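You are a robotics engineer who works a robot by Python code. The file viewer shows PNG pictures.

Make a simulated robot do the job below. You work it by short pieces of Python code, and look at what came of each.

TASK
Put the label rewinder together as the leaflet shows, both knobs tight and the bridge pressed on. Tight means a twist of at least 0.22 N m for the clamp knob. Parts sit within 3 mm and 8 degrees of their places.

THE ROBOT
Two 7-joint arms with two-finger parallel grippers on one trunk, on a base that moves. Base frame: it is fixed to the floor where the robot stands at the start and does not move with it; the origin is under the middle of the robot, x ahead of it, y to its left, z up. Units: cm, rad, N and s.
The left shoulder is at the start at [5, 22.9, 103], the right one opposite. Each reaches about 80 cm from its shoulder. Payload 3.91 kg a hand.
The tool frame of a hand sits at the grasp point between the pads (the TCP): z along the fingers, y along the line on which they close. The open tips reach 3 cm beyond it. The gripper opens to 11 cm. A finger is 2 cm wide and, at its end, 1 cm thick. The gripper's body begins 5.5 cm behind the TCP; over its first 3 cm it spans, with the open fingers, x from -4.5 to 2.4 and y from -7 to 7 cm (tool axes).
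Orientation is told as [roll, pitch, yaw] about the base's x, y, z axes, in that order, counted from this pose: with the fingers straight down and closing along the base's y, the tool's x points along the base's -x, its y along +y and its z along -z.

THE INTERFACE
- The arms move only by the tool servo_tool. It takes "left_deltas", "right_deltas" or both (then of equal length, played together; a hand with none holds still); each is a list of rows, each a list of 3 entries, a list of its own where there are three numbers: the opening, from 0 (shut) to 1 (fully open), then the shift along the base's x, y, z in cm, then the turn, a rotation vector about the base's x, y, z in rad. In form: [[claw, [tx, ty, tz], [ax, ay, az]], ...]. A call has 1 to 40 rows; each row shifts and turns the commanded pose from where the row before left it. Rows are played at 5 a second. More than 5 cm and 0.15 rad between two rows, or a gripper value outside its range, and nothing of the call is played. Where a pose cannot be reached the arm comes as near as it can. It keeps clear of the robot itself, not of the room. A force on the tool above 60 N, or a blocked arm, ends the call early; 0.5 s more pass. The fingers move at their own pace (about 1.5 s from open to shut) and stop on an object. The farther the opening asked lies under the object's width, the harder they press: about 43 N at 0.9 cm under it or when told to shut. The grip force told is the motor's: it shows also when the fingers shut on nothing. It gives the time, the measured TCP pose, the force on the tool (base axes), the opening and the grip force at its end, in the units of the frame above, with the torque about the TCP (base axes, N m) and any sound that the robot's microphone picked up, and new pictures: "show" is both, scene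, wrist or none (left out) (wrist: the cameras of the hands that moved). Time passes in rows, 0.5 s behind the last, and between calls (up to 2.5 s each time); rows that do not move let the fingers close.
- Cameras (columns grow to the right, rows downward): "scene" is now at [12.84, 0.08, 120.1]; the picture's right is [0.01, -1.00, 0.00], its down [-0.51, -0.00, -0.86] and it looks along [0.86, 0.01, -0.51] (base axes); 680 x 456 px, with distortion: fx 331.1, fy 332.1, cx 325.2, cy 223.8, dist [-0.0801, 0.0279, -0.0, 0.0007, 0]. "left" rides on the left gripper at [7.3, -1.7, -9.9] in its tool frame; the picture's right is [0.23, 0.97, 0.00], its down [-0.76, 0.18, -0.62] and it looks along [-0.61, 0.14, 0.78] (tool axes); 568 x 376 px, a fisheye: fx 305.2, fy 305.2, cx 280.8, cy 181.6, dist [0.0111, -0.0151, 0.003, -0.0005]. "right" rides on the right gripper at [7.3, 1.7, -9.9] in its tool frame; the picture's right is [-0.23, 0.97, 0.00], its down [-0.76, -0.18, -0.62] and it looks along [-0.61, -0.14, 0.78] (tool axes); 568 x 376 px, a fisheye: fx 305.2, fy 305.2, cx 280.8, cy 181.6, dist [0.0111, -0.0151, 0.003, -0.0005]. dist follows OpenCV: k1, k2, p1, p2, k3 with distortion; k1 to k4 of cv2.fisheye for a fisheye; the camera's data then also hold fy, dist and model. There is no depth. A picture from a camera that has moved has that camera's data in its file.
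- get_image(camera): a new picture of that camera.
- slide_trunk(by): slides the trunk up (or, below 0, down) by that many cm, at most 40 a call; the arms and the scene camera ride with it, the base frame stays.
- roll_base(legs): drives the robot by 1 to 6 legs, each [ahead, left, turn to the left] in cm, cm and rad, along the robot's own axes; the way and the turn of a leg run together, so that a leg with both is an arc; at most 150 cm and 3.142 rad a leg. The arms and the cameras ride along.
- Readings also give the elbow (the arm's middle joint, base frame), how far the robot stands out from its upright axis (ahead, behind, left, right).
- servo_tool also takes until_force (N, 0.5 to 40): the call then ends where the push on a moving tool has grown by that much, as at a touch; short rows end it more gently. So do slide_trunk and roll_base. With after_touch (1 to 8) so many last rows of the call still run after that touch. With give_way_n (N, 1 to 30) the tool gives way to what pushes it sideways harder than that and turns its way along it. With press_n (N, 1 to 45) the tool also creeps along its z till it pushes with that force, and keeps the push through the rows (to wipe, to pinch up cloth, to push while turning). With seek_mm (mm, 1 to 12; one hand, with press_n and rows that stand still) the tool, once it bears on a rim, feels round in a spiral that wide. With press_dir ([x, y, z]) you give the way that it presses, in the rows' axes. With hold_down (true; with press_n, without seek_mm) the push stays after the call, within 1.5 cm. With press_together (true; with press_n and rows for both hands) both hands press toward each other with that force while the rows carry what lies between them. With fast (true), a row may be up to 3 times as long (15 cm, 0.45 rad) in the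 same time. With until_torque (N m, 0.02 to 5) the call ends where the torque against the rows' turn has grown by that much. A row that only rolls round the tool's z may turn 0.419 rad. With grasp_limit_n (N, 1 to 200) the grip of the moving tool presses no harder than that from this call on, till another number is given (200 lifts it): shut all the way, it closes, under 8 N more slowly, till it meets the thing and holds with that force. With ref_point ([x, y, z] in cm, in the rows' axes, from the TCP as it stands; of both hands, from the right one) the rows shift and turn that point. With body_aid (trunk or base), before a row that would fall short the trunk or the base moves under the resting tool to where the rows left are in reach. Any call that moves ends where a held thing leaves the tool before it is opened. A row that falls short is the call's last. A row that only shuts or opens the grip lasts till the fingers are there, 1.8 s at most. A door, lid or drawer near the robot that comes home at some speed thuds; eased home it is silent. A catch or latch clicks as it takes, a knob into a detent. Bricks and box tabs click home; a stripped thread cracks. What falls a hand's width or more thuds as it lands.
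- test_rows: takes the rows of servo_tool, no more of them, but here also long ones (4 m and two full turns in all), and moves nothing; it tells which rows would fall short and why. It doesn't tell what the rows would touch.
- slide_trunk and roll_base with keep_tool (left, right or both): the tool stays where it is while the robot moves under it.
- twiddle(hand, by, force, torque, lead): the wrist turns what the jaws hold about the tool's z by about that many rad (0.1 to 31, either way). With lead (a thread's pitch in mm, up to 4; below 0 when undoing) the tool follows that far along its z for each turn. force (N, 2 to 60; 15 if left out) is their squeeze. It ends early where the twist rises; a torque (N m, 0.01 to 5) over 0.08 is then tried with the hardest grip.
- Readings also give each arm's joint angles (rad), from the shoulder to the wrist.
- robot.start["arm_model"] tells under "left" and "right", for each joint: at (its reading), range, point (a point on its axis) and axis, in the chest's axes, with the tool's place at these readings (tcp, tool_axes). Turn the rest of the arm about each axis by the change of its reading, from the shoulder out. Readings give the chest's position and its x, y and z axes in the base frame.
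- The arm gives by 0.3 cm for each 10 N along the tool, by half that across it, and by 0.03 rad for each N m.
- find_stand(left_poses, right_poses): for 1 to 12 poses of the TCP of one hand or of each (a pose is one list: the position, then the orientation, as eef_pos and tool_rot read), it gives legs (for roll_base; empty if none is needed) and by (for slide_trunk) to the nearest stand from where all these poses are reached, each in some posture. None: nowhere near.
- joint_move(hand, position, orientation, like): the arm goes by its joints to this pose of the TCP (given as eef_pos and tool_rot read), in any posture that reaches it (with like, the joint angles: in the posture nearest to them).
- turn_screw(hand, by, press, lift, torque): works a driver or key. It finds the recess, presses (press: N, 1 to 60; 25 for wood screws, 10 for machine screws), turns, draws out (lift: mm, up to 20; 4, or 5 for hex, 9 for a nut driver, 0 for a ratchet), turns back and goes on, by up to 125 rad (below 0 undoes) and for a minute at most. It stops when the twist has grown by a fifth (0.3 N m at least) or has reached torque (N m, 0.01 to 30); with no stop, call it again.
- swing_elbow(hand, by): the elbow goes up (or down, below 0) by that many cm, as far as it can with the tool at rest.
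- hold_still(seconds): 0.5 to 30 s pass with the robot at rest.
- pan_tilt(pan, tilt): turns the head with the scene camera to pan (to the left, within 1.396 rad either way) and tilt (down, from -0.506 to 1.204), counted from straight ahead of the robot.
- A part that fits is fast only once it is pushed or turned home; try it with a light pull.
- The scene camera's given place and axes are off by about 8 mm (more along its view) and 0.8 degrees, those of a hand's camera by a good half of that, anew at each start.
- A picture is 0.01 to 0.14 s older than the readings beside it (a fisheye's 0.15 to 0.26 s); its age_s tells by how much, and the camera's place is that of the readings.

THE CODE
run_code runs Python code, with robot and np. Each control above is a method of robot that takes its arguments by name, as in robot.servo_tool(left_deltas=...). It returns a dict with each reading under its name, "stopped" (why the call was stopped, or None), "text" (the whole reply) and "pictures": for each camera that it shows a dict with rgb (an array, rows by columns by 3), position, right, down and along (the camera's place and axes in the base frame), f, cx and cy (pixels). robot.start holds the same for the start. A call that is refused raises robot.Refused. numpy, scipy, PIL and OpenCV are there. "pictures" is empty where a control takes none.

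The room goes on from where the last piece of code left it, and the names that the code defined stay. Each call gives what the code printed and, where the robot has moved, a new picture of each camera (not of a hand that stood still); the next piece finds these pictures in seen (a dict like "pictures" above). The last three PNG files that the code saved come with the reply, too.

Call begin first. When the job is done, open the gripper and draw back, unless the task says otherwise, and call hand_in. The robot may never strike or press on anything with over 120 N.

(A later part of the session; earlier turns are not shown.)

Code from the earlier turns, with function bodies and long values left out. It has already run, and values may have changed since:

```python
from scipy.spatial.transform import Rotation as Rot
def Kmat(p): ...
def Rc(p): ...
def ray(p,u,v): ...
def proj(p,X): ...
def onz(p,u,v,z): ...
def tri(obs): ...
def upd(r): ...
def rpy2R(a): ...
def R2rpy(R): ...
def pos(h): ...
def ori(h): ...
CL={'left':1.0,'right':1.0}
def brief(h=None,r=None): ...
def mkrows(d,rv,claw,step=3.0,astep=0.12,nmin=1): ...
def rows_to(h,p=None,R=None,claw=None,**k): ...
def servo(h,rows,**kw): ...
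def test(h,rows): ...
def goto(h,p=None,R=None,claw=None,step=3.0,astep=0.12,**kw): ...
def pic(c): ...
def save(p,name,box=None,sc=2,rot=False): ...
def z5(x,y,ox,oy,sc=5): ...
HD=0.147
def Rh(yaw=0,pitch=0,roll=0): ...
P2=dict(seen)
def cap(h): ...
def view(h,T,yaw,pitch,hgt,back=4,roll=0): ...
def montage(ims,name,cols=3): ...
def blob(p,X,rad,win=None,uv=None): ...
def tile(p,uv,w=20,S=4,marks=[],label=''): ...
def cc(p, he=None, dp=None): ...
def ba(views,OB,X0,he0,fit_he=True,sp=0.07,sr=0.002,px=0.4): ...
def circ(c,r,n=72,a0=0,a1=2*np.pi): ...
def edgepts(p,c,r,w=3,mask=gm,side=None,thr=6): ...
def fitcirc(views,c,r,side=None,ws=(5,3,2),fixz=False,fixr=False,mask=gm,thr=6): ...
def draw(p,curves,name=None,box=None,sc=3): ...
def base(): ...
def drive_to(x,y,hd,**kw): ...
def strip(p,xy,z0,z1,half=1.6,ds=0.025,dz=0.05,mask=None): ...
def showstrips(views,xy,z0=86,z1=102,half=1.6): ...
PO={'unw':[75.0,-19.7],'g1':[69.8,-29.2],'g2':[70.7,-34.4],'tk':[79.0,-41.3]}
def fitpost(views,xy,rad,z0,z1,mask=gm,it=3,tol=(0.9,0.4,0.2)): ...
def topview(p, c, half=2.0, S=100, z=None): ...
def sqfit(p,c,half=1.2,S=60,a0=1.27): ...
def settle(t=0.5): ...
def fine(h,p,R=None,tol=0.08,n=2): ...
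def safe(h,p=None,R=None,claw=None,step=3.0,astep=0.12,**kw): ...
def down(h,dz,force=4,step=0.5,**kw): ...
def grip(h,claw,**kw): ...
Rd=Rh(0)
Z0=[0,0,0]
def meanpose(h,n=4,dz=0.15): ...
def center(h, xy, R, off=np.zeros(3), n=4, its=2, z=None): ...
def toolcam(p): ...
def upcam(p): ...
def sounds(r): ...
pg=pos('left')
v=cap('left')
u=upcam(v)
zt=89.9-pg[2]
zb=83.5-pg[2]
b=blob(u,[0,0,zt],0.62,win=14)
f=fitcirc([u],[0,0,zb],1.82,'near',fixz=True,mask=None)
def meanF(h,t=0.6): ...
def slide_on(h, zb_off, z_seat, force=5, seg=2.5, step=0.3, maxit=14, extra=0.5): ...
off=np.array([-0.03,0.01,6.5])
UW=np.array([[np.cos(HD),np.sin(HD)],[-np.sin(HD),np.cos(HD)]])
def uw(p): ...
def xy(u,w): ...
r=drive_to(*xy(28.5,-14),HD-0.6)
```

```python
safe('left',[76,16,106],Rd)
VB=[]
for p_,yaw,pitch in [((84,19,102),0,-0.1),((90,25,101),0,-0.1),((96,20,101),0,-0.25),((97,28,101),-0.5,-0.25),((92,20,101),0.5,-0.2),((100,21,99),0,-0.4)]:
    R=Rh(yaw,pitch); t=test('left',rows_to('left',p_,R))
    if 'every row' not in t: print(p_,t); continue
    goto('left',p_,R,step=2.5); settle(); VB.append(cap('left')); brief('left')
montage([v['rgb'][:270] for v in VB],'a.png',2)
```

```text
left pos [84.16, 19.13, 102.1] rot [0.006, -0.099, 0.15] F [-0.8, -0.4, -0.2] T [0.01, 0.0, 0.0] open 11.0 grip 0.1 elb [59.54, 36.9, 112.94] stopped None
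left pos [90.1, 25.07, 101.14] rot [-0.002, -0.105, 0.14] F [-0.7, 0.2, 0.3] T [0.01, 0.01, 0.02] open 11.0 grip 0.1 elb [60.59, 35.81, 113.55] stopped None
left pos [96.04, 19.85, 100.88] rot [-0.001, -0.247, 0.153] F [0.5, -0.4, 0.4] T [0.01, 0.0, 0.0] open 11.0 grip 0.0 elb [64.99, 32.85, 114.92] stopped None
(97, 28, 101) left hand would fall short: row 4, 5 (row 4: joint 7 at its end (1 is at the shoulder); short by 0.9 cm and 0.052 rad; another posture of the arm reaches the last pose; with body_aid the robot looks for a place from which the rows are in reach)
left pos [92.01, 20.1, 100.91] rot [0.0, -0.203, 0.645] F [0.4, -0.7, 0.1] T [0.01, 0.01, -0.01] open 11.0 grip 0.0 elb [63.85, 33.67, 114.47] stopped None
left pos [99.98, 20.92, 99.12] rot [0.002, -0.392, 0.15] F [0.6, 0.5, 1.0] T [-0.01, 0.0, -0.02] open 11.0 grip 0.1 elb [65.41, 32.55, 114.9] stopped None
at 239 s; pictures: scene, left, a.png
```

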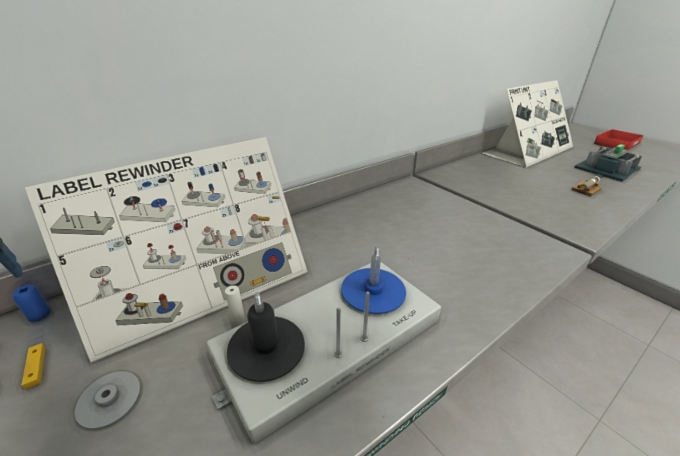

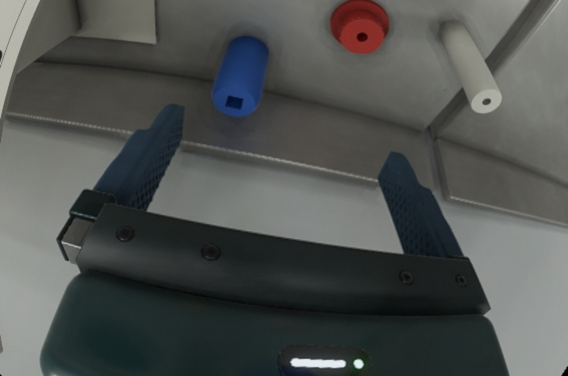

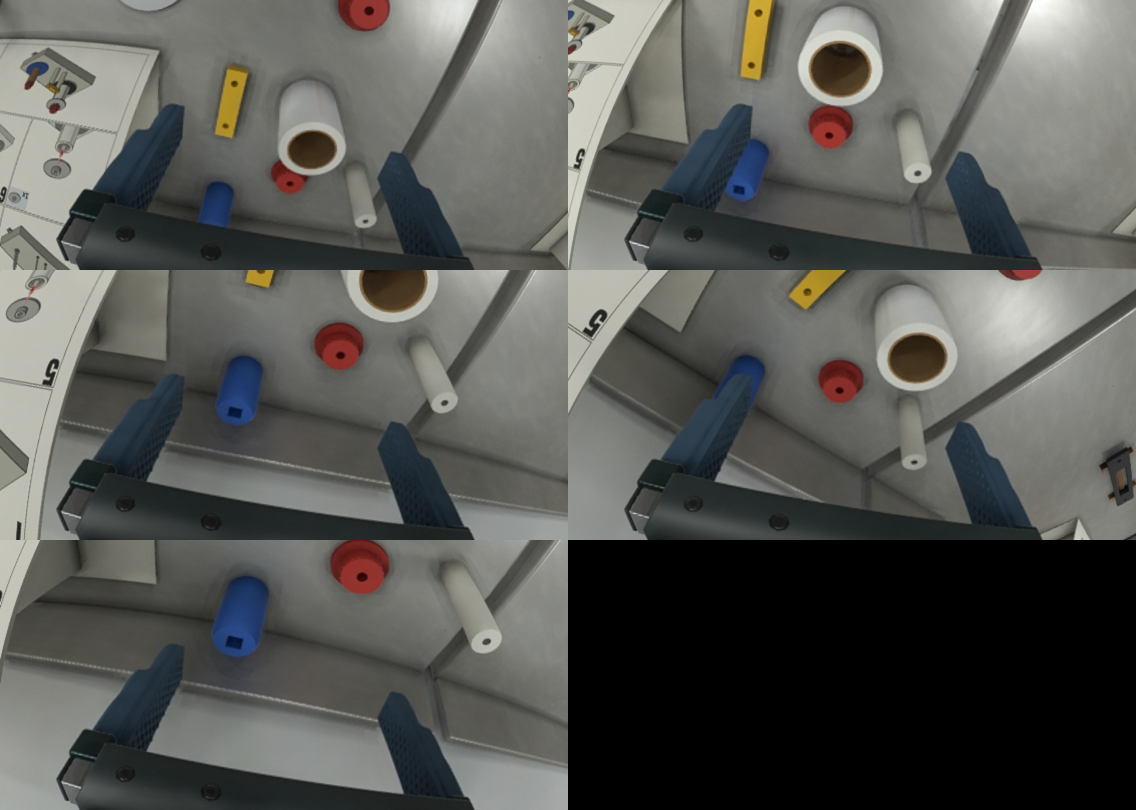

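```python
CB=[cc(v) for v in VB]
man={'bluesl':({1:(171,189),2:(235,142),4:(234,102)},0.62),'knob2':({0:(290,183),1:(261,135),2:(340,85),3:(271,120),4:(362,37)},0.35),'roller1':({0:(365,221),1:(349,173),2:(444,133),3:(346,192),4:(486,102)},0.32),'br_near':({0:(234,84),1:(191,12)},0.3),'br_far':({0:(226,126),1:(184,65),3:(239,21)},0.3)}
XB={};tl=[]
for k,(d,rad) in man.items():
    X_,_=tri([(CB[i],*uv) for i,uv in d.items()]); ob=[]
    for i,uv in d.items():
        b=blob(CB[i],X_,rad,win=7,uv=np.array(uv,float))
        if b: ob.append((CB[i],*b)); tl.append(tile(CB[i],b,marks=[(b,(0,255,0))],label=f'{i} {k}'))
    XB[k],e=tri(ob); print(k,XB[k],uw(XB[k]),e)
montage(tl,'a.png',9)
for i in (1,2,4): print(sqfit(CB[i],XB['bluesl']))
print('roll',fitcirc(CB[:4],[89.58,23.42,91.5],2.85,'far'),fitcirc(CB[:4],[89.58,23.42,91.5],2.0,None))
for nm,px,z in [('splash foot',(180,76),83.5),('splash foot',(350,108),83.5),('stand corner',(157,43),83.5)]: print(nm,uw(onz(CB[4],*px,z)))
print('splash top',[uw(onz(CB[4],300,168,z)) for z in (88,89,90,91)])
print('leaflet corner',uw(onz(CB[0],159,50,83.7)))
```

```text
bluesl [106.022  18.294  90.064] [107.558   2.568] [[0.0, 0.2], [0.1, 0.3], [-0.2, -0.7]]
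knob2 [99.312 25.665 85.434] [102.     10.842] [[0.2, -0.0], [0.1, 0.3], [-0.4, 0.1], [0.3, 0.3], [-0.4, -0.8]]
roller1 [95.57  32.898 91.829] [99.358 18.545] [[0.2, 0.1], [-0.2, 0.3], [-0.2, 0.1], [0.3, 0.1], [-0.3, -0.7]]
br_near [89.542 15.613 84.667] [90.863  2.33 ] [[0.2, -0.1], [-0.2, 0.2]]
br_far [94.769 16.14  84.601] [96.111  2.085] [[-0.1, -0.3], [-0.1, 0.1], [0.1, 0.3]]
[105.995  18.293   0.105   1.248]
[106.006  18.27    0.111   1.232]
[106.115  18.306   0.094   1.259]
roll (array([89.576, 23.576, 91.365]), np.float64(2.88451511921583), np.float64(0.016632099895855568), 164) (array([89.586, 23.589, 91.342]), np.float64(2.141700928284938), np.float64(0.01905899046212345), 258)
splash foot [112.291  -3.901]
splash foot [111.737  13.922]
stand corner [108.386  -6.132]
splash top [array([118.028,  10.48 ]), array([116.492,  10.117]), array([114.955,   9.754]), array([113.418,   9.391])]
leaflet corner [89.025 -5.928]
at 239 s; pictures: a.png
```

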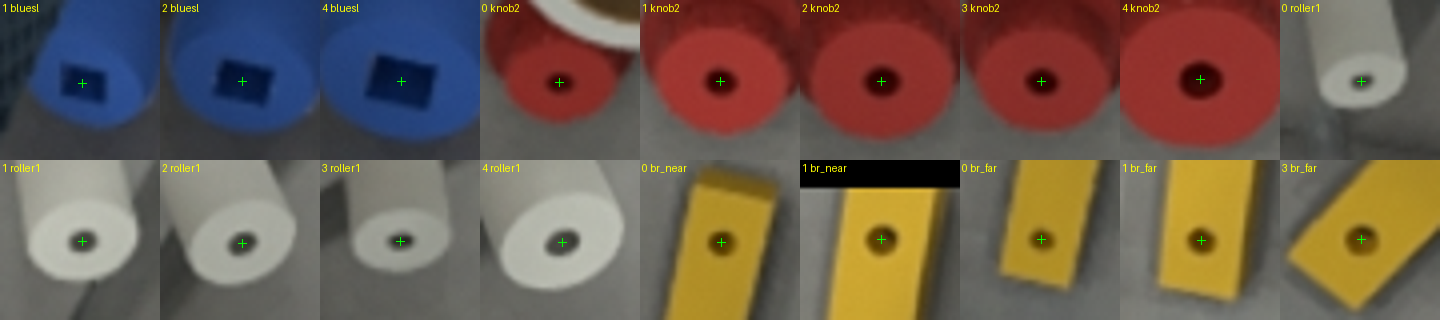

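```python
Rs=rpy2R([0,-0.3,0.10]); c=np.array([106.1,18.3]); offs=np.array([0,0,1.3])
def tcp_for(c,z,R,off): return np.r_[c[:2],z]-R@off
grip('left',0.52)
safe('left',tcp_for(c,97,Rs,offs),Rs,step=1.5)
safe('left',tcp_for(c,93.2,Rs,offs),Rs,step=1.0); center('left',c,Rs,offs)
v=cap('left');q=cc(v); print(sqfit(q,[*c,89.95])); brief('left')
draw(q,[circ([*c,83.5],1.92,48),circ([*c,89.95],0.62,24)],'a.png',(130,0,430,240),4);
```

```text
center err [0.047 0.163 0.   ] [-0.002  0.001 -0.001]
center err [ 0.039 -0.065  0.   ] [-0.002  0.001 -0.001]
[106.197  18.2     0.109   1.286]
left pos [105.67, 18.28, 94.47] rot [0.002, -0.301, 0.1] F [-0.1, -0.4, -0.1] T [-0.01, -0.03, 0.02] open 5.76 grip 0.1 elb [71.42, 26.16, 114.17] stopped None
at 249 s; pictures: scene, left, a.png
```

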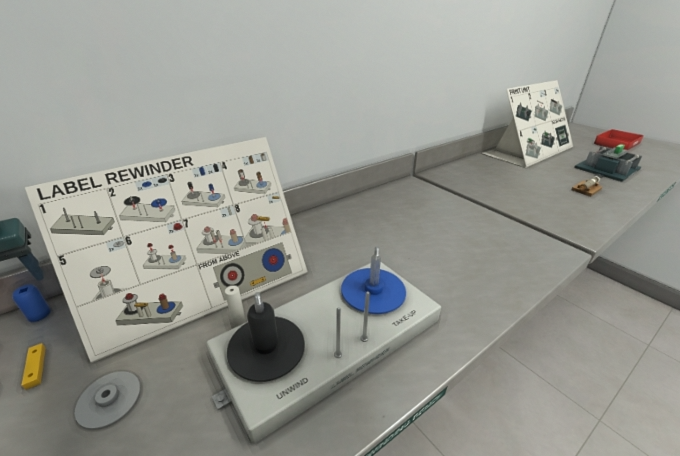

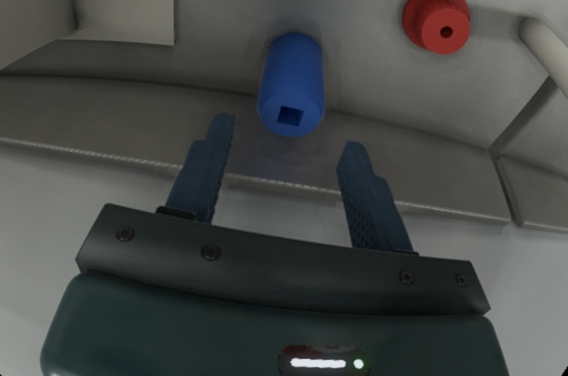

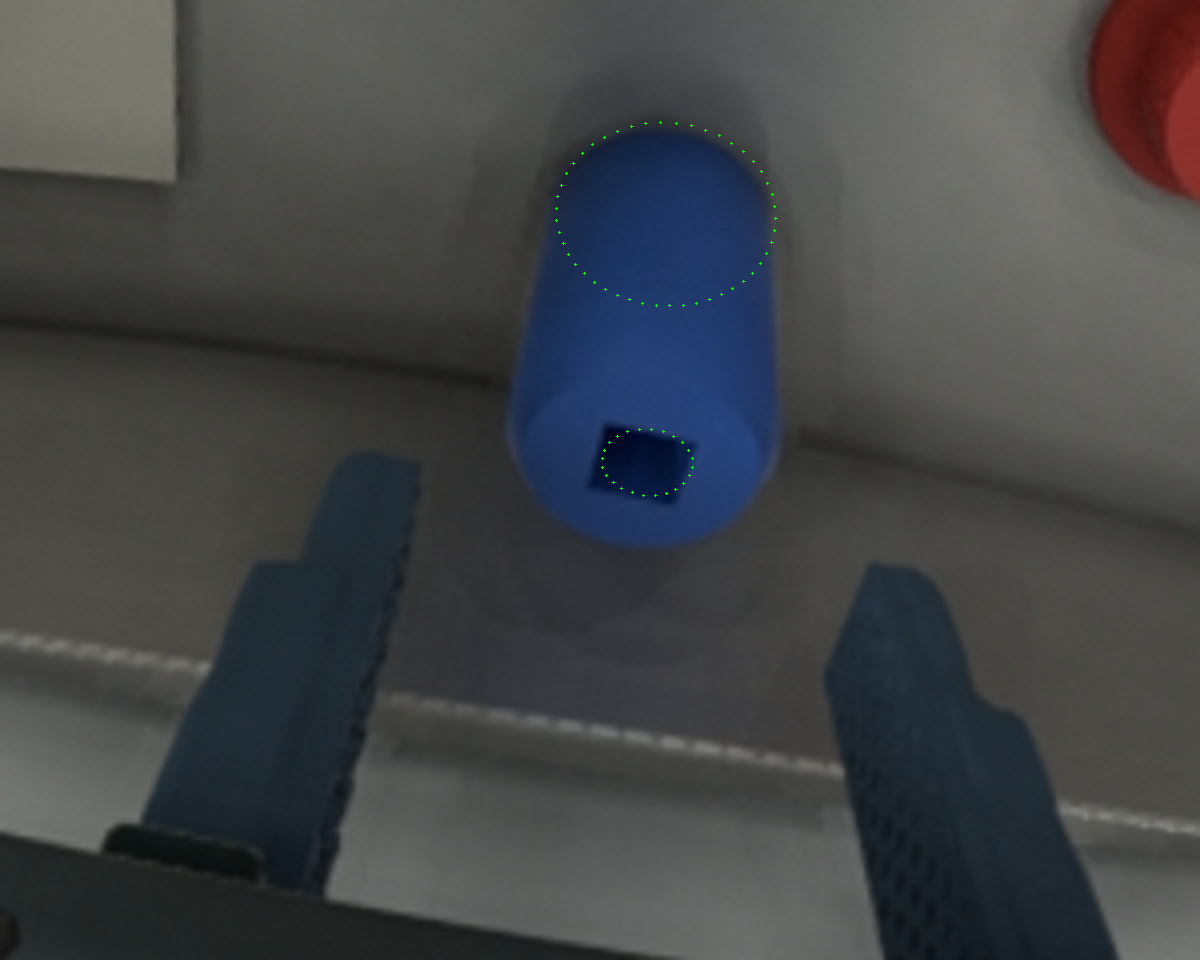

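```python
servo('left',[[CL['left'],[0.08,-0.06,0],Z0]])
r=down('left',pos('left')[2]-89.4,force=4,step=0.5); brief('left')
assert not r['stopped']
pg,Rg=meanpose('left',2)
r=grip('left',0.0,grasp_limit_n=35); brief('left')
r=goto('left',pos('left')+[0,0,3],step=0.7); settle(); brief('left')
def relcam(p,R):
    # camera in a frame at the TCP with base axes, as if the tool had the orientation R
    t=toolcam(p); o=dict(t); o['position']=R@t['position']
    for k in ('right','down','along'): o[k]=R@t[k]
    return o
v=cap('left'); u=relcam(v,Rg); zt=89.95-pg[2]; zb=83.5-pg[2]; c0=Rg@offs
print(pg,R2rpy(Rg),c0)
sq=sqfit(u,[c0[0],c0[1],zt]); print(sq)
f=fitcirc([u],[c0[0],c0[1],zb],1.92,'near',fixz=True,fixr=True,mask=None); print(f)
draw(u,[circ([*sq[:2],zt],0.62,24),circ([*sq[:2],zb],1.92,48)],'a.png',(200,60,380,230),6);
```

```text
left pos [105.79, 18.17, 89.49] rot [0.002, -0.301, 0.1] F [0.5, 0.0, 0.4] T [-0.02, 0.0, 0.02] open 5.76 grip 0.1 elb [71.63, 25.52, 112.19] stopped None
left pos [105.83, 18.23, 89.53] rot [-0.006, -0.297, 0.094] F [-0.6, 0.0, 2.7] T [0.06, 0.01, 0.01] open 3.82 grip 32.9 elb [71.89, 25.1, 112.11] stopped None
left pos [105.76, 17.98, 92.39] rot [-0.006, -0.297, 0.094] F [0.4, -0.3, -0.6] T [-0.02, 0.0, 0.01] open 3.82 grip 33.1 elb [71.44, 25.52, 113.14] stopped None
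[105.84   18.15   89.463] [ 0.002 -0.301  0.099] [ 0.383  0.041 -1.242]
[0.312 0.112 0.112 1.248]
(array([ 0.463,  0.199, -5.963]), np.float64(1.9199849724838203), np.float64(0.008306341274116558), 34)
at 256 s; pictures: scene, left, a.png
```

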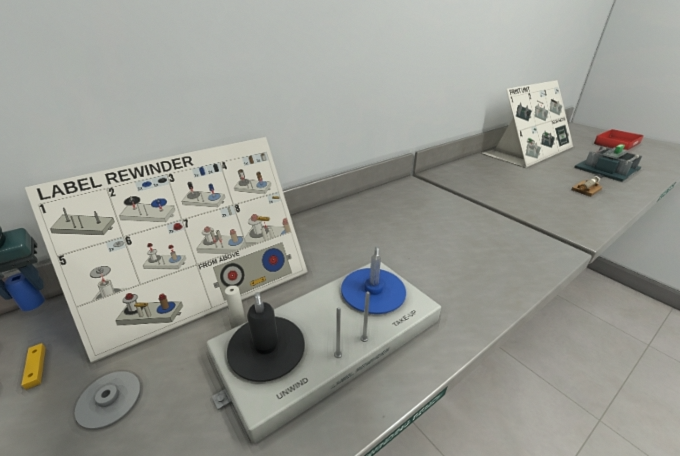

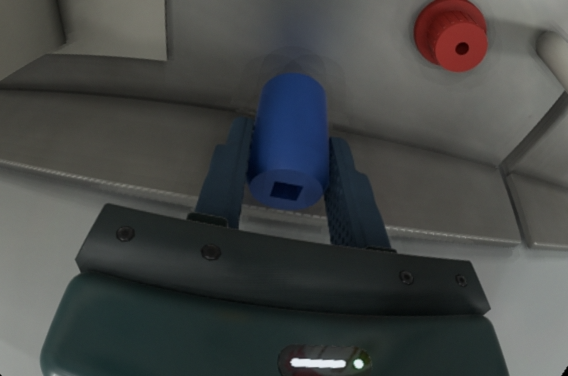

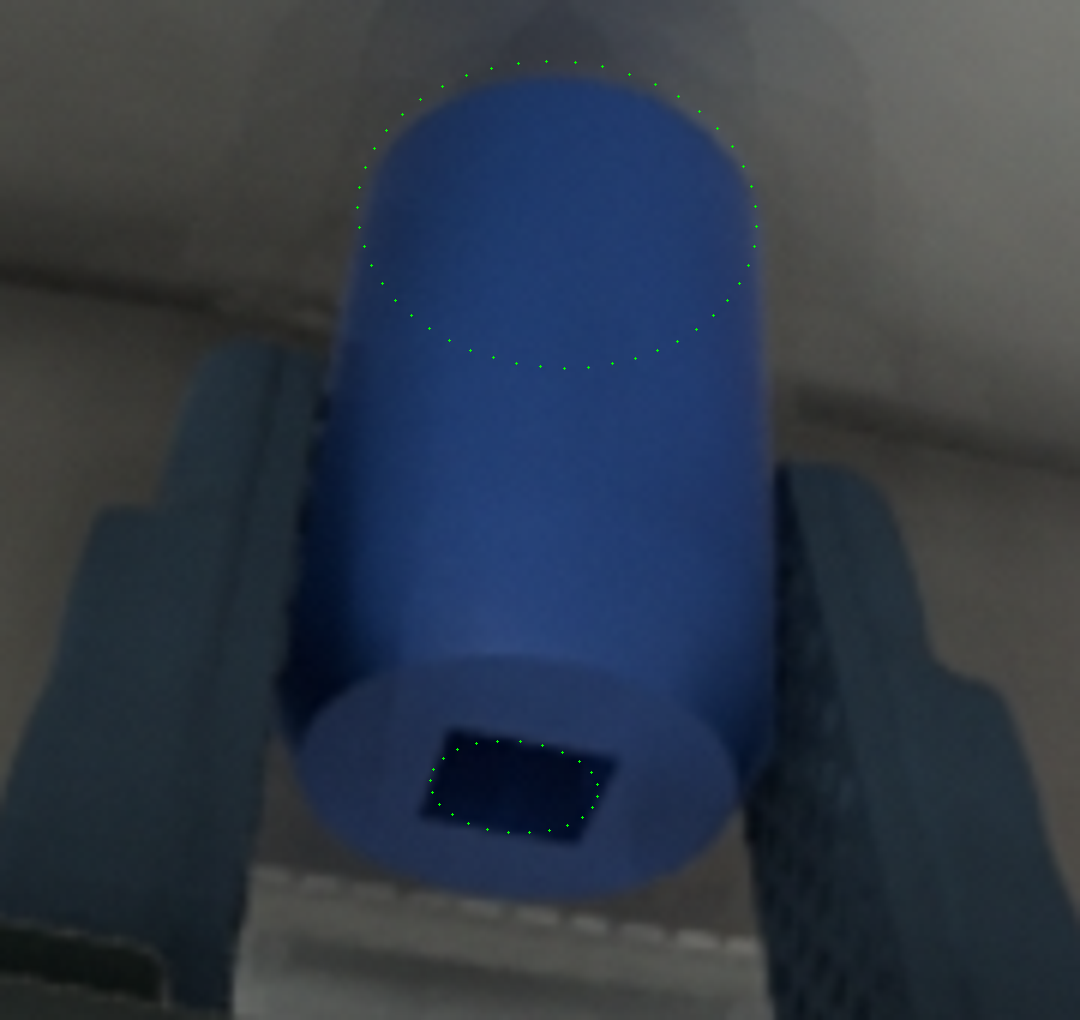

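```python
offb=Rg.T@np.array([0.41,0.15,zb]); Rgs=Rg.copy()
safe('left',[103,19,101],Rs,step=2)
safe('left',[84,16,110],Rs,step=2.5)
safe('left',[76,2,111],rpy2R([0,-0.3,-0.2]),step=2.5)
def turn_then_drive(x,y,hd):
    b=base(); r=upd(robot.roll_base(legs=[[0,0,float(hd-b[2])]])); print(r['stopped'])
    return drive_to(x,y,hd)
print('left hand in robot frame',Rot.from_euler('z',-base()[2]).apply(pos('left')-np.r_[base()[:2],0]))
safe('left',[70,-12,111],rpy2R([0,-0.3,-0.3]),step=2.5)
r=turn_then_drive(34.0,-33.5,HD); brief()
```

```text
left hand in robot frame [ 35.404  30.101 110.84 ]
None
drive [[0.05, -24.16, 0.0]] -> [34.16, -33.14, 0.146] dt 2.8 None
left pos [68.19, -13.23, 111.09] rot [-0.001, -0.304, 0.298] F [-0.8, 1.0, -0.7] T [0.02, 0.0, 0.01] open 3.82 grip 33.6 elb [53.99, 13.28, 123.48] stopped None
right pos [72.91, -64.52, 125.54] rot [0.003, -0.037, 0.161] F [0.2, 0.6, -0.3] T [-0.04, -0.01, 0.01] open 11.01 grip 0.1 elb [50.93, -79.81, 129.82] stopped None
at 268 s; pictures: scene, right, left
```

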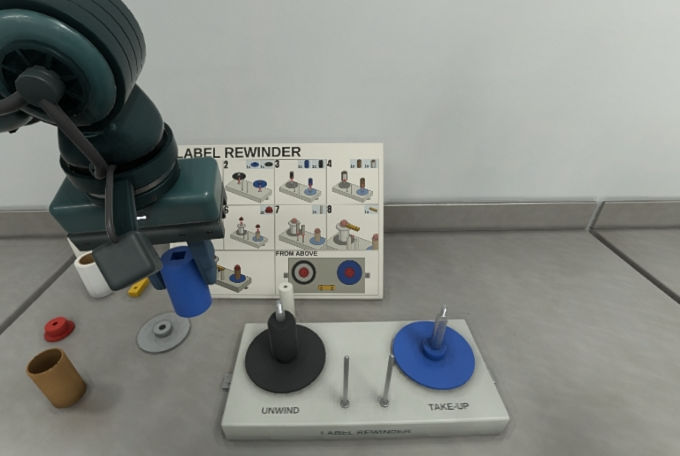

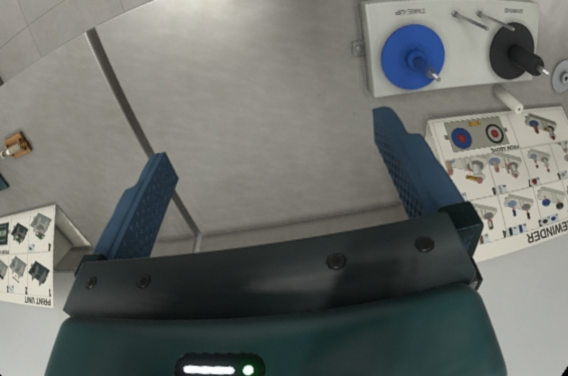

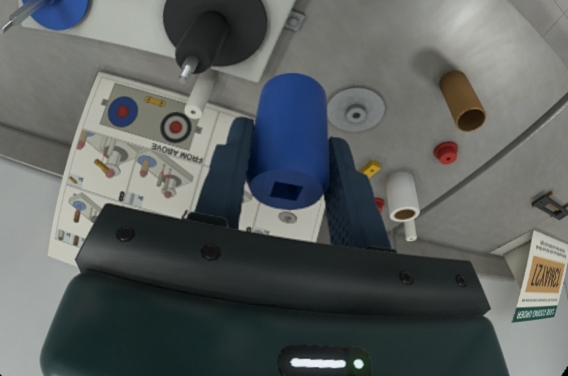

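```python
Ri=Rot.from_rotvec([0,0,0.036]).as_matrix()@Rot.from_rotvec([-0.009,0.012,0]).as_matrix()@Rgs
zoff=-(Ri@offb)[2]; print(R2rpy(Ri),zoff)
safe('left',tcp_for(PO['tk'],104,Ri,offb),Ri,step=2.5)
safe('left',tcp_for(PO['tk'],98.3,Ri,offb),Ri,step=1)
center('left',PO['tk'],Ri,offb)
v=cap('left'); q=cc(v); print(fitcirc([q],[*PO['tk'],88.25],5.95,'near',fixr=True,fixz=True,mask=None))
print(slide_on('left',zoff,89.45)); brief('left')
```

```text
[-0.006 -0.288  0.138] 5.96893223578979
center err [ 0.004 -0.054  0.   ] [-0.004 -0.003 -0.006]
center err [0.012 0.051 0.   ] [ 0.005 -0.002  0.001]
Traceback (most recent call last):
  File "code41", line 7, in <module>
    v=cap('left'); q=cc(v); print(fitcirc([q],[*PO['tk'],88.25],5.95,'near',fixr=True,fixz=True,mask=None))
                                  ~~~~~~~^^^^^^^^^^^^^^^^^^^^^^^^^^^^^^^^^^^^^^^^^^^^^^^^^^^^^^^^^^^^^^^^^
  File "code16", line 41, in fitcirc
    o=least_squares(res,np.r_[c,r],loss='cauchy',f_scale=0.04); c=o.x[:3]; r=o.x[3]
  File "code16", line 40, in res
    return np.r_[np.concatenate(o),(x[2]-z0)*(100 if fixz else 0),(x[3]-r0)*(100 if fixr else 0)]
                 ~~~~~~~~~~~~~~^^^
ValueError: need at least one array to concatenate
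at 278 s; pictures: scene, left
```

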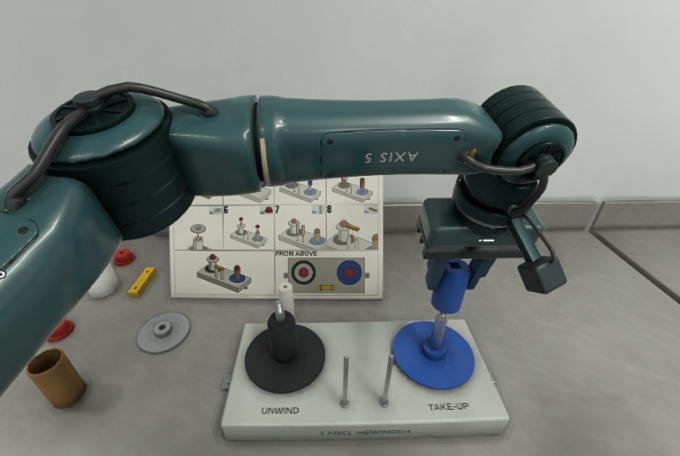

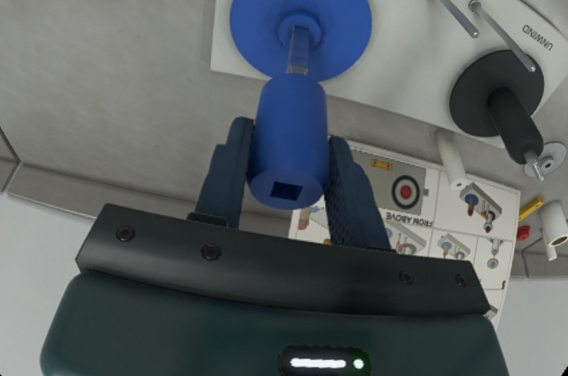

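```python
print(fitcirc([q],[*PO['tk'],88.25],5.95,'far',fixr=True,fixz=True,mask=None))
print(slide_on('left',zoff,89.45)); brief('left')
```

```text
(array([ 79.56 , -41.448,  88.25 ]), np.float64(5.949905471766172), np.float64(0.02106990388858243), 39)
zb 95.61 xy [ 79.09 -41.66] F [ 0.05 -0.17 -0.64]  
zb 93.30 xy [ 79.27 -41.7 ] F [-0.47 -0.1  -0.75]  
zb 90.70 xy [ 79.06 -41.67] F [-0.19 -0.1  -0.48]  
zb 89.44 xy [ 79.1  -41.61] F [-0.06  0.48  0.  ] stop 
True
left pos [79.1, -41.61, 95.41] rot [-0.002, -0.299, 0.132] F [0.1, 0.5, 0.3] T [-0.01, 0.02, 0.01] open 3.82 grip 33.3 elb [66.27, -13.38, 117.68] stopped None
at 289 s; pictures: scene, left
```

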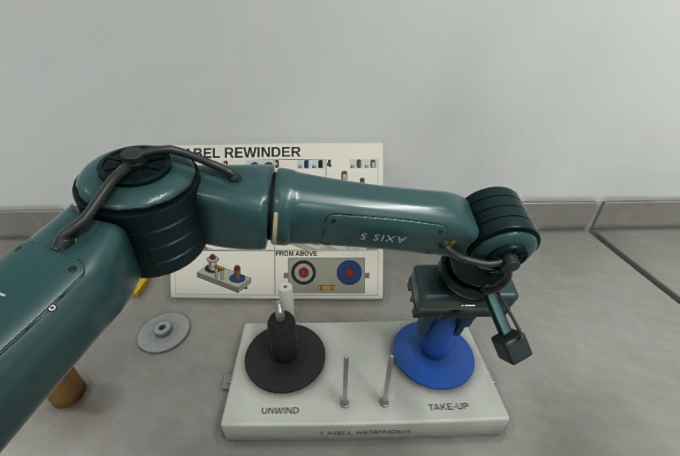

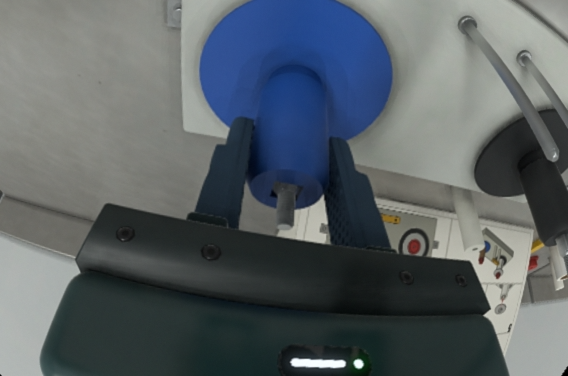

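```python
r=grip('left',0.55); print(sounds(r))
safe('left',pos('left')+[0,0,11],step=2)
safe('left',[72,-8,106.5],Rd,claw=0.6)
c=np.array([67.49,12.32])
safe('left',[*c,102],Rd)
safe('left',[*c,96],Rd,step=2); center('left',c,Rd)
v=cap('left');q=cc(v); print(fitcirc([q],[*c,91.5],1.98,None,fixz=True,mask=None,ws=(3,2)))
r=down('left',pos('left')[2]-91.6,force=4,step=0.5); brief('left')
```

```text
[]
center err [-0.078  0.028  0.   ] [-0.    -0.001 -0.001]
center err [-0.064  0.004  0.   ] [-0.    -0.001 -0.001]
(array([67.474, 12.418, 91.5  ]), np.float64(1.974151728081844), np.float64(0.006977456935950643), 66)
left pos [67.46, 12.41, 91.83] rot [0.0, 0.001, 0.148] F [-0.3, -0.3, -0.4] T [0.01, 0.01, -0.01] open 6.6 grip 0.0 elb [38.69, 20.76, 112.61] stopped None
at 306 s; pictures: scene, left
```

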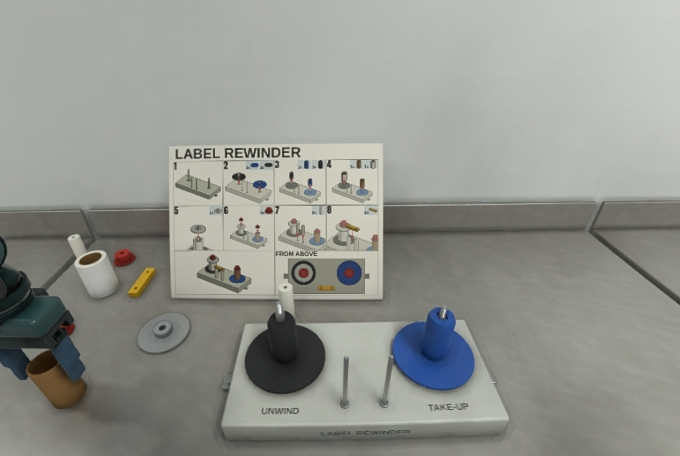

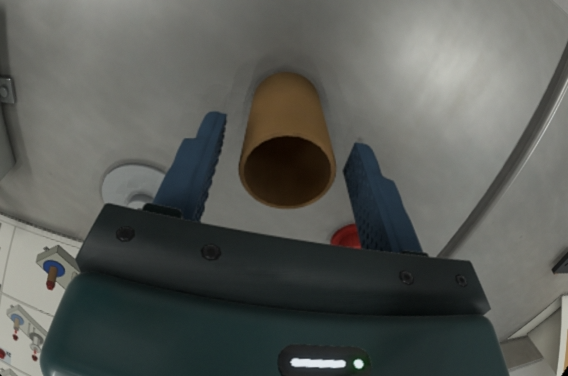

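```python
pg,Rg=meanpose('left',2)
r=grip('left',0.0,grasp_limit_n=14); brief('left')
r=goto('left',pos('left')+[0,0,3],step=0.7); settle(); brief('left')
v=cap('left'); u=upcam(v); zt=91.5-pg[2]; zb=83.5-pg[2]
ft=fitcirc([u],[0,0,zt],1.98,None,fixr=True,mask=None,ws=(3,2)); print(zt,ft)
f=fitcirc([u],[0,0,zb],2.2,'near',fixz=True,mask=None); print(f)
draw(u,[circ(ft[0],1.98,48),circ(f[0],f[1],48)],'a.png',(200,50,380,230),5);
```

```text
left pos [67.52, 12.31, 91.79] rot [0.0, 0.001, 0.148] F [-0.2, -0.3, -0.2] T [0.0, -0.02, -0.02] open 4.38 grip 11.0 elb [38.69, 20.76, 112.61] stopped None
left pos [67.51, 12.42, 94.7] rot [0.002, 0.001, 0.148] F [0.5, 0.5, -0.7] T [0.02, 0.0, -0.01] open 4.36 grip 12.5 elb [38.57, 21.16, 112.78] stopped None
-0.2533333333333303 (array([-0.37 , -0.077,  0.213]), np.float64(1.9799969578978727), np.float64(0.01996446644755967), 68)
(array([-0.145,  0.029, -8.253]), np.float64(2.2001059227446014), np.float64(0.010962015390324265), 31)
at 311 s; pictures: scene, left, a.png
```

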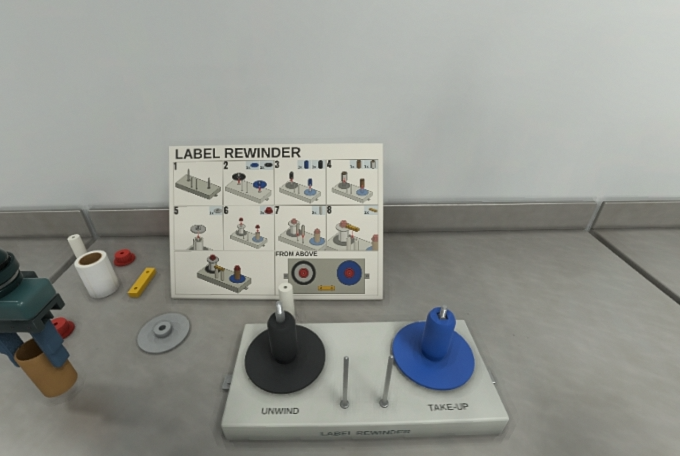

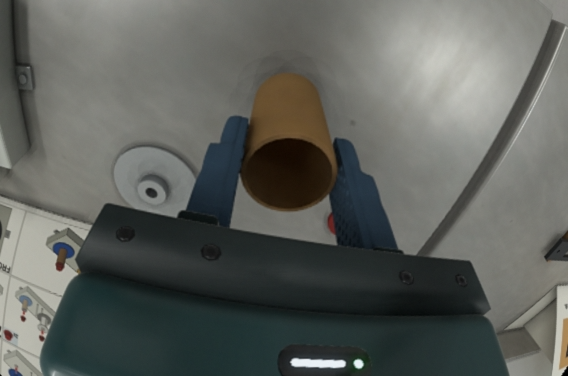

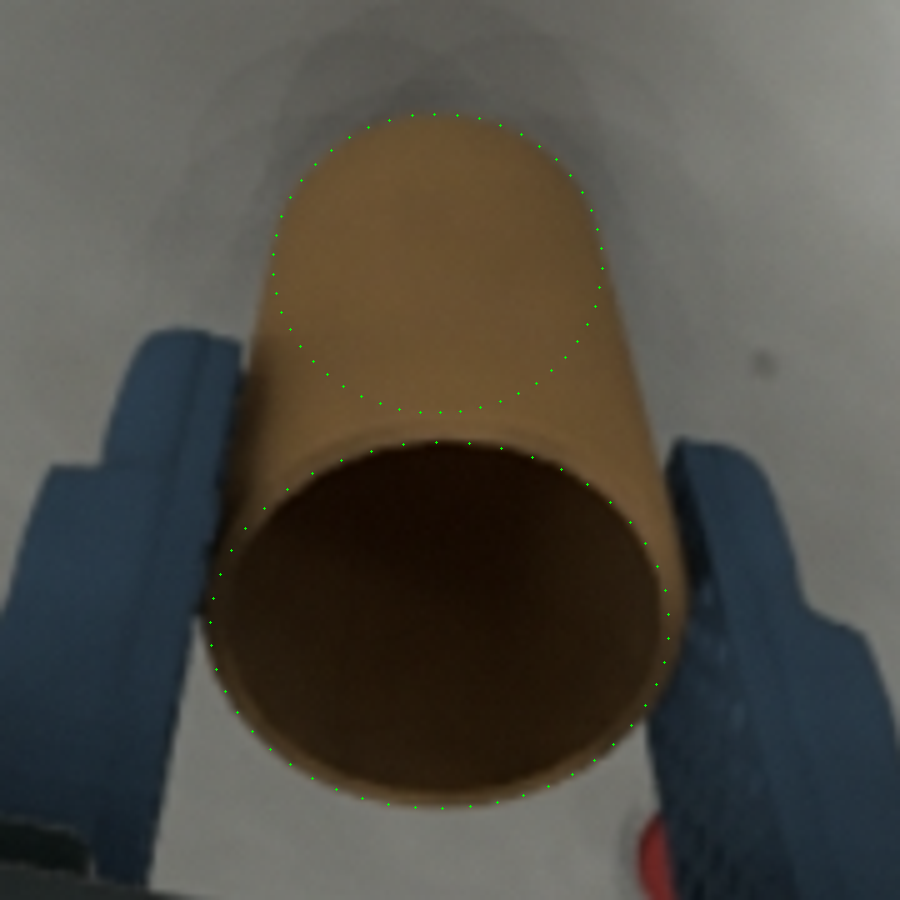

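```python
print(fitcirc([u],[0,0,zt],2.2,'far',fixr=True,fixz=True,mask=None,ws=(2,1.5)),fitcirc([u],[0,0,zt],1.98,'near',fixr=True,fixz=True,mask=None,ws=(2,1.5)))
off=np.array([0.09,0.02,-zb])
safe('left',[67.5,12.3,111],Rd,step=2.5)
safe('left',[72,-10,111],Rd,step=2.5)
safe('left',[*PO['tk'],111],Rd,step=2.5)
safe('left',[*PO['tk'],106.3],Rd,step=1)
center('left',PO['tk'],Rd,off)
print(slide_on('left',-zb,88.25,force=4)); brief('left')
```

```text
(array([-0.182,  0.004, -0.253]), np.float64(2.199955509571032), np.float64(0.019969518285659404), 45) (array([-0.124,  0.031, -0.253]), np.float64(1.9799860280366164), np.float64(0.012222420567990278), 32)
center err [0.012 0.156 0.   ] [0.001 0.003 0.007]
center err [-0.011  0.075  0.   ] [-0.     0.001 -0.003]
zb 95.44 xy [ 79.76 -41.42] F [-0.09  0.1  -0.16]  
zb 92.87 xy [ 79.7  -41.48] F [-0.38 -0.08 -0.26]  
zb 90.38 xy [ 79.6  -41.48] F [-0.25  0.02 -0.35]  
zb 88.29 xy [ 79.69 -41.54] F [0.14 0.01 0.11] stop 
True
left pos [79.69, -41.54, 96.54] rot [0.0, -0.001, 0.15] F [0.3, -0.4, 0.1] T [-0.01, -0.01, 0.0] open 4.37 grip 11.9 elb [66.18, -14.75, 117.76] stopped None
at 337 s; pictures: scene, left
```

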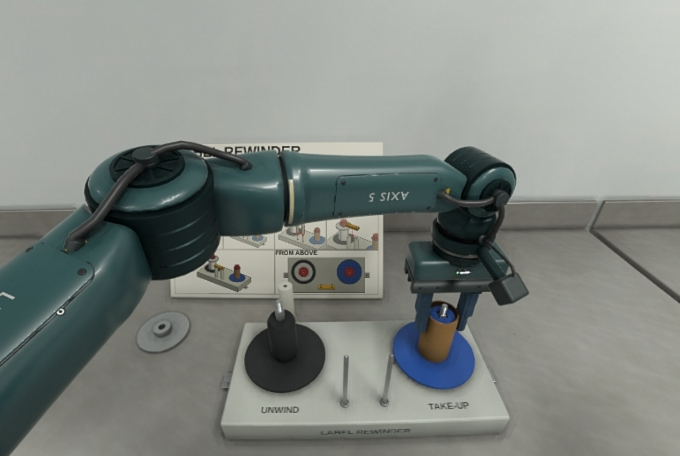

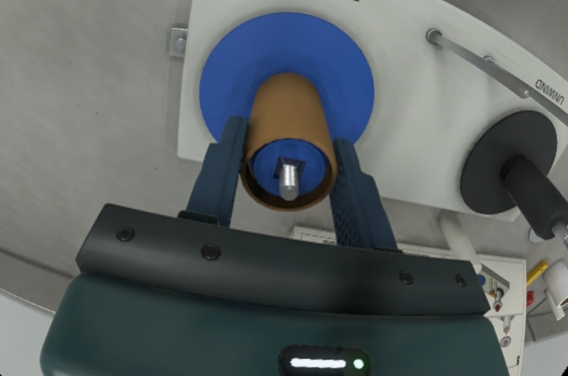

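```python
r=grip('left',0.6); print(sounds(r))
safe('left',pos('left')+[0,0,11],step=2)
safe('left',[68,-10,108],Rh(0.5),claw=0.75)
r=drive_to(*xy(29,-18.3),HD-0.75)
r=upd(robot.pan_tilt(pan=0.62,tilt=0.75)); print(r['text'])
```

```text
[]
drive [[0.04, 19.52, 0.0], [0.0, 0.0, -0.75]] -> [31.27, -14.33, -0.599] dt 4.1 None
time_s: 347.7
left_eef_pos: [72.12, -19.61, 107.84]
left_tool_rot: [0.004, 0.001, -0.097]
left_wrist_force: [0.7, 0.4, 0.8]
left_ft_torque: [-0.01, 0.01, -0.02]
left_opening: 8.29
left_grip_force: 0.1
left_joint angles: [2.016, 0.866, -1.606, 2.053, -1.173, 1.707, -1.431]
left_elbow: [77.2, 9.15, 122.39]
right_eef_pos: [38.4, -63.19, 125.44]
right_tool_rot: [0.002, -0.037, -0.586]
right_wrist_force: [0.6, 0.6, 0.1]
right_ft_torque: [-0.03, 0.0, -0.01]
right_opening: 11.01
right_grip_force: 0.0
right_joint angles: [2.958, 1.025, -2.309, 1.653, -0.923, 2.009, -2.628]
right_elbow: [11.84, -59.43, 129.62]
trunk travel left (down, up): [-34.9, 15.4]
robot x, y, heading: [31.27, -14.33, -0.597]
stands out: [41.5, 29.5, 51.2, 55.7]
chest position: [31.39, -13.99, 112.95]
chest axes: [[0.8258, -0.5639, 0.0], [0.5639, 0.8258, 0.0], [0.0, 0.0, 1.0]]
head pan, tilt: [0.618, 0.75]
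at 348 s; pictures: scene, right, left
```

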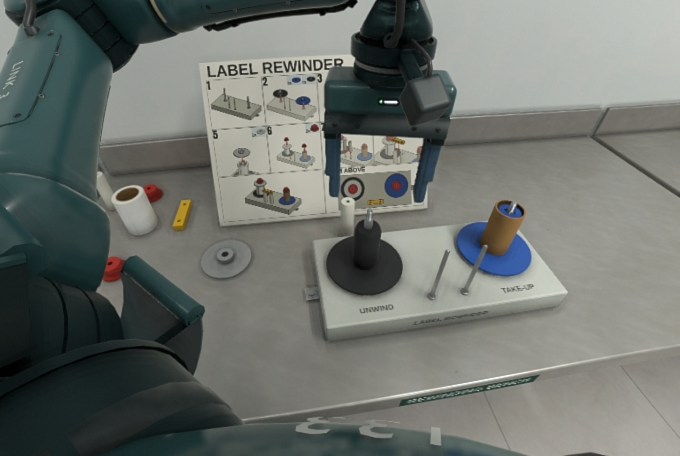

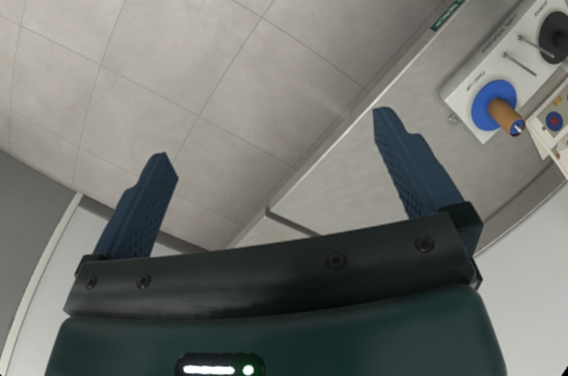

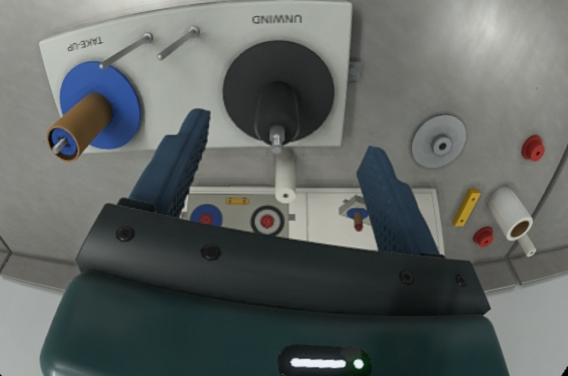

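```python
c=np.array([89.58,23.5])
safe('left',[78,0,107],Rd)
safe('left',[86,20,103],Rd)
safe('left',[*c,96],Rd,step=2); center('left',c,Rd)
v=cap('left');q=cc(v); f=fitcirc([q],[*c,91.45],2.87,'far',fixz=True,mask=None,ws=(3,2)); print(f)
r=down('left',pos('left')[2]-91.5,force=4,step=0.5); brief('left')
```

```text
center err [ 0.048 -0.004  0.   ] [ 0.    -0.    -0.001]
(array([89.568, 23.611, 91.45 ]), np.float64(2.8519609939119266), np.float64(0.009811646462062118), 46)
left pos [89.56, 23.54, 91.61] rot [0.0, 0.0, 0.148] F [0.8, 0.4, -0.4] T [0.0, 0.02, 0.02] open 8.29 grip 0.0 elb [60.44, 30.7, 113.0] stopped None
at 358 s; pictures: scene, left
```

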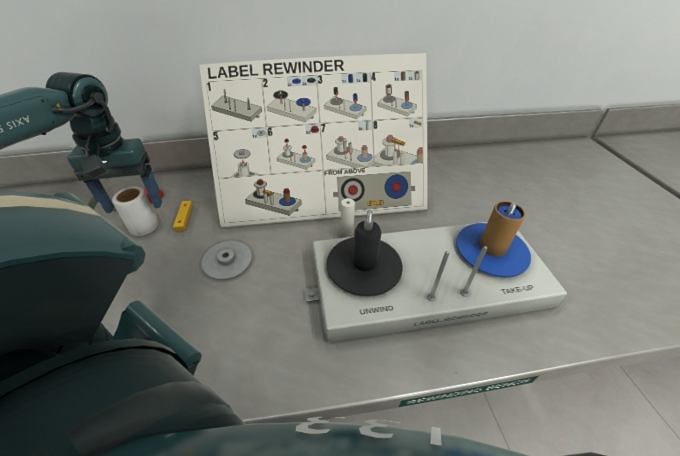

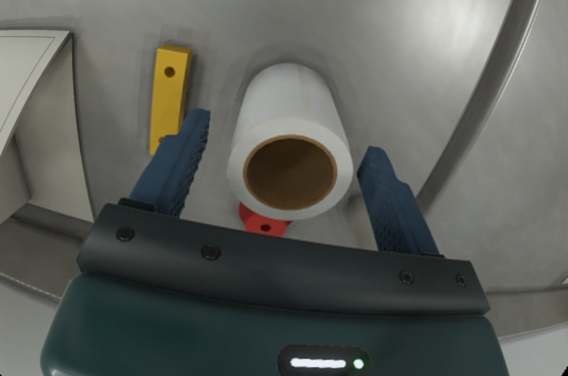

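```python
pg,Rg=meanpose('left',2)
r=grip('left',0.0,grasp_limit_n=18); brief('left')
r=goto('left',pos('left')+[0,0,3],step=0.7); print(meanF('left')); brief('left')
v=cap('left'); u=upcam(v); zt=91.45-pg[2]; zb=83.5-pg[2]
ft=fitcirc([u],[0,0,zt],2.86,'far',fixr=True,fixz=True,mask=None,ws=(3,2)); print(zt,ft)
f=fitcirc([u],[0,0,zb],2.86,'near',fixz=True,fixr=True,mask=None,ws=(3,2)); print(f)
draw(u,[circ(ft[0],ft[1],48),circ(f[0],f[1],48)],'a.png',(190,40,390,240),5);
```

```text
left pos [89.46, 23.42, 91.45] rot [0.0, 0.0, 0.148] F [0.5, 1.1, 0.5] T [-0.02, -0.02, -0.01] open 5.8 grip 16.5 elb [60.44, 30.7, 113.0] stopped None
[ 0.16 -0.23 -0.57]
left pos [89.59, 23.46, 94.36] rot [0.0, 0.0, 0.149] F [-0.6, -0.5, -0.6] T [0.0, -0.02, -0.03] open 5.8 grip 16.3 elb [60.37, 30.58, 113.04] stopped None
-0.05666666666665776 (array([-0.059,  0.054, -0.057]), np.float64(2.860037976310863), np.float64(0.013040679213540907), 42)
(array([-0.136,  0.008, -8.007]), np.float64(2.860015446386944), np.float64(0.011910041700092577), 29)
at 363 s; pictures: scene, left, a.png
```

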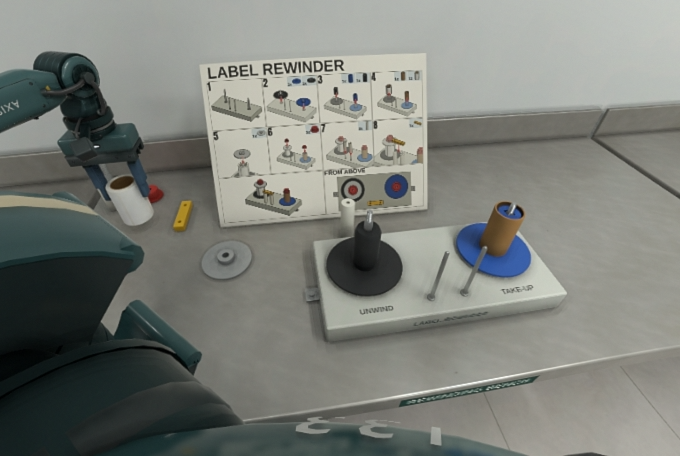

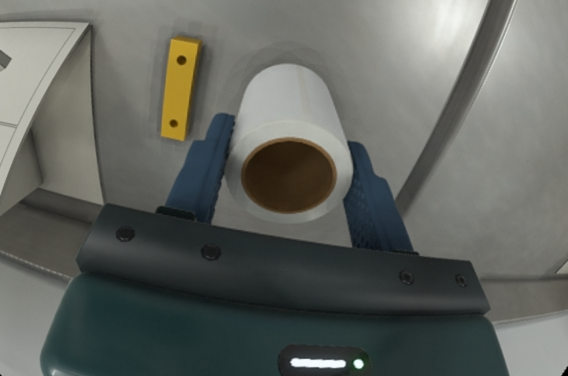

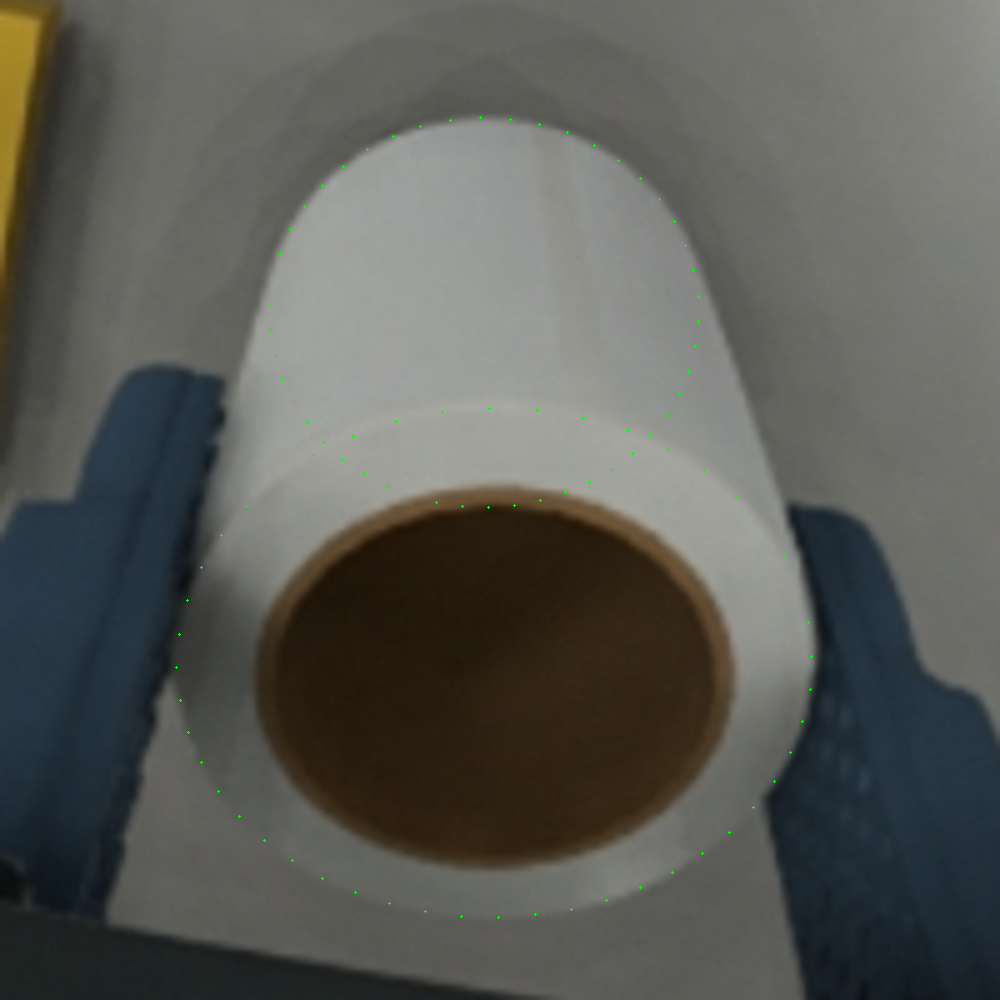

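```python
off=np.array([0.09,0.02,-zb]); PO['unw']=np.array([76.24,-19.79])
safe('left',[88,22,104],Rd,step=2.5)
safe('left',[79,6,111],Rd,step=2.5)
safe('left',[*PO['unw'],111],Rd,step=2.5)
safe('left',[*PO['unw'],107.3],Rd,step=1)
center('left',PO['unw'],Rd,off)
print(slide_on('left',-zb,88.25,force=4)); brief('left')
```

```text
center err [ 0.155 -0.05   0.   ] [-0.005 -0.006 -0.002]
center err [-0.016 -0.035  0.   ] [ 0.003  0.005 -0.002]
zb 96.78 xy [ 76.29 -19.78] F [ 0.04  0.1  -0.87]  
zb 94.21 xy [ 76.26 -19.82] F [-0.12  0.16 -0.83]  
zb 91.74 xy [ 76.29 -19.76] F [ 0.19 -0.16 -1.11]  
zb 89.19 xy [ 76.31 -19.8 ] F [-0.05 -0.04 -1.19]  
zb 88.31 xy [ 76.36 -19.86] F [0.19 0.1  0.11] stop 
True
left pos [76.36, -19.86, 96.32] rot [0.002, -0.003, 0.146] F [0.3, 0.3, -0.1] T [-0.04, -0.01, 0.01] open 5.8 grip 16.5 elb [75.22, 7.06, 128.63] stopped None
at 390 s; pictures: scene, left
```

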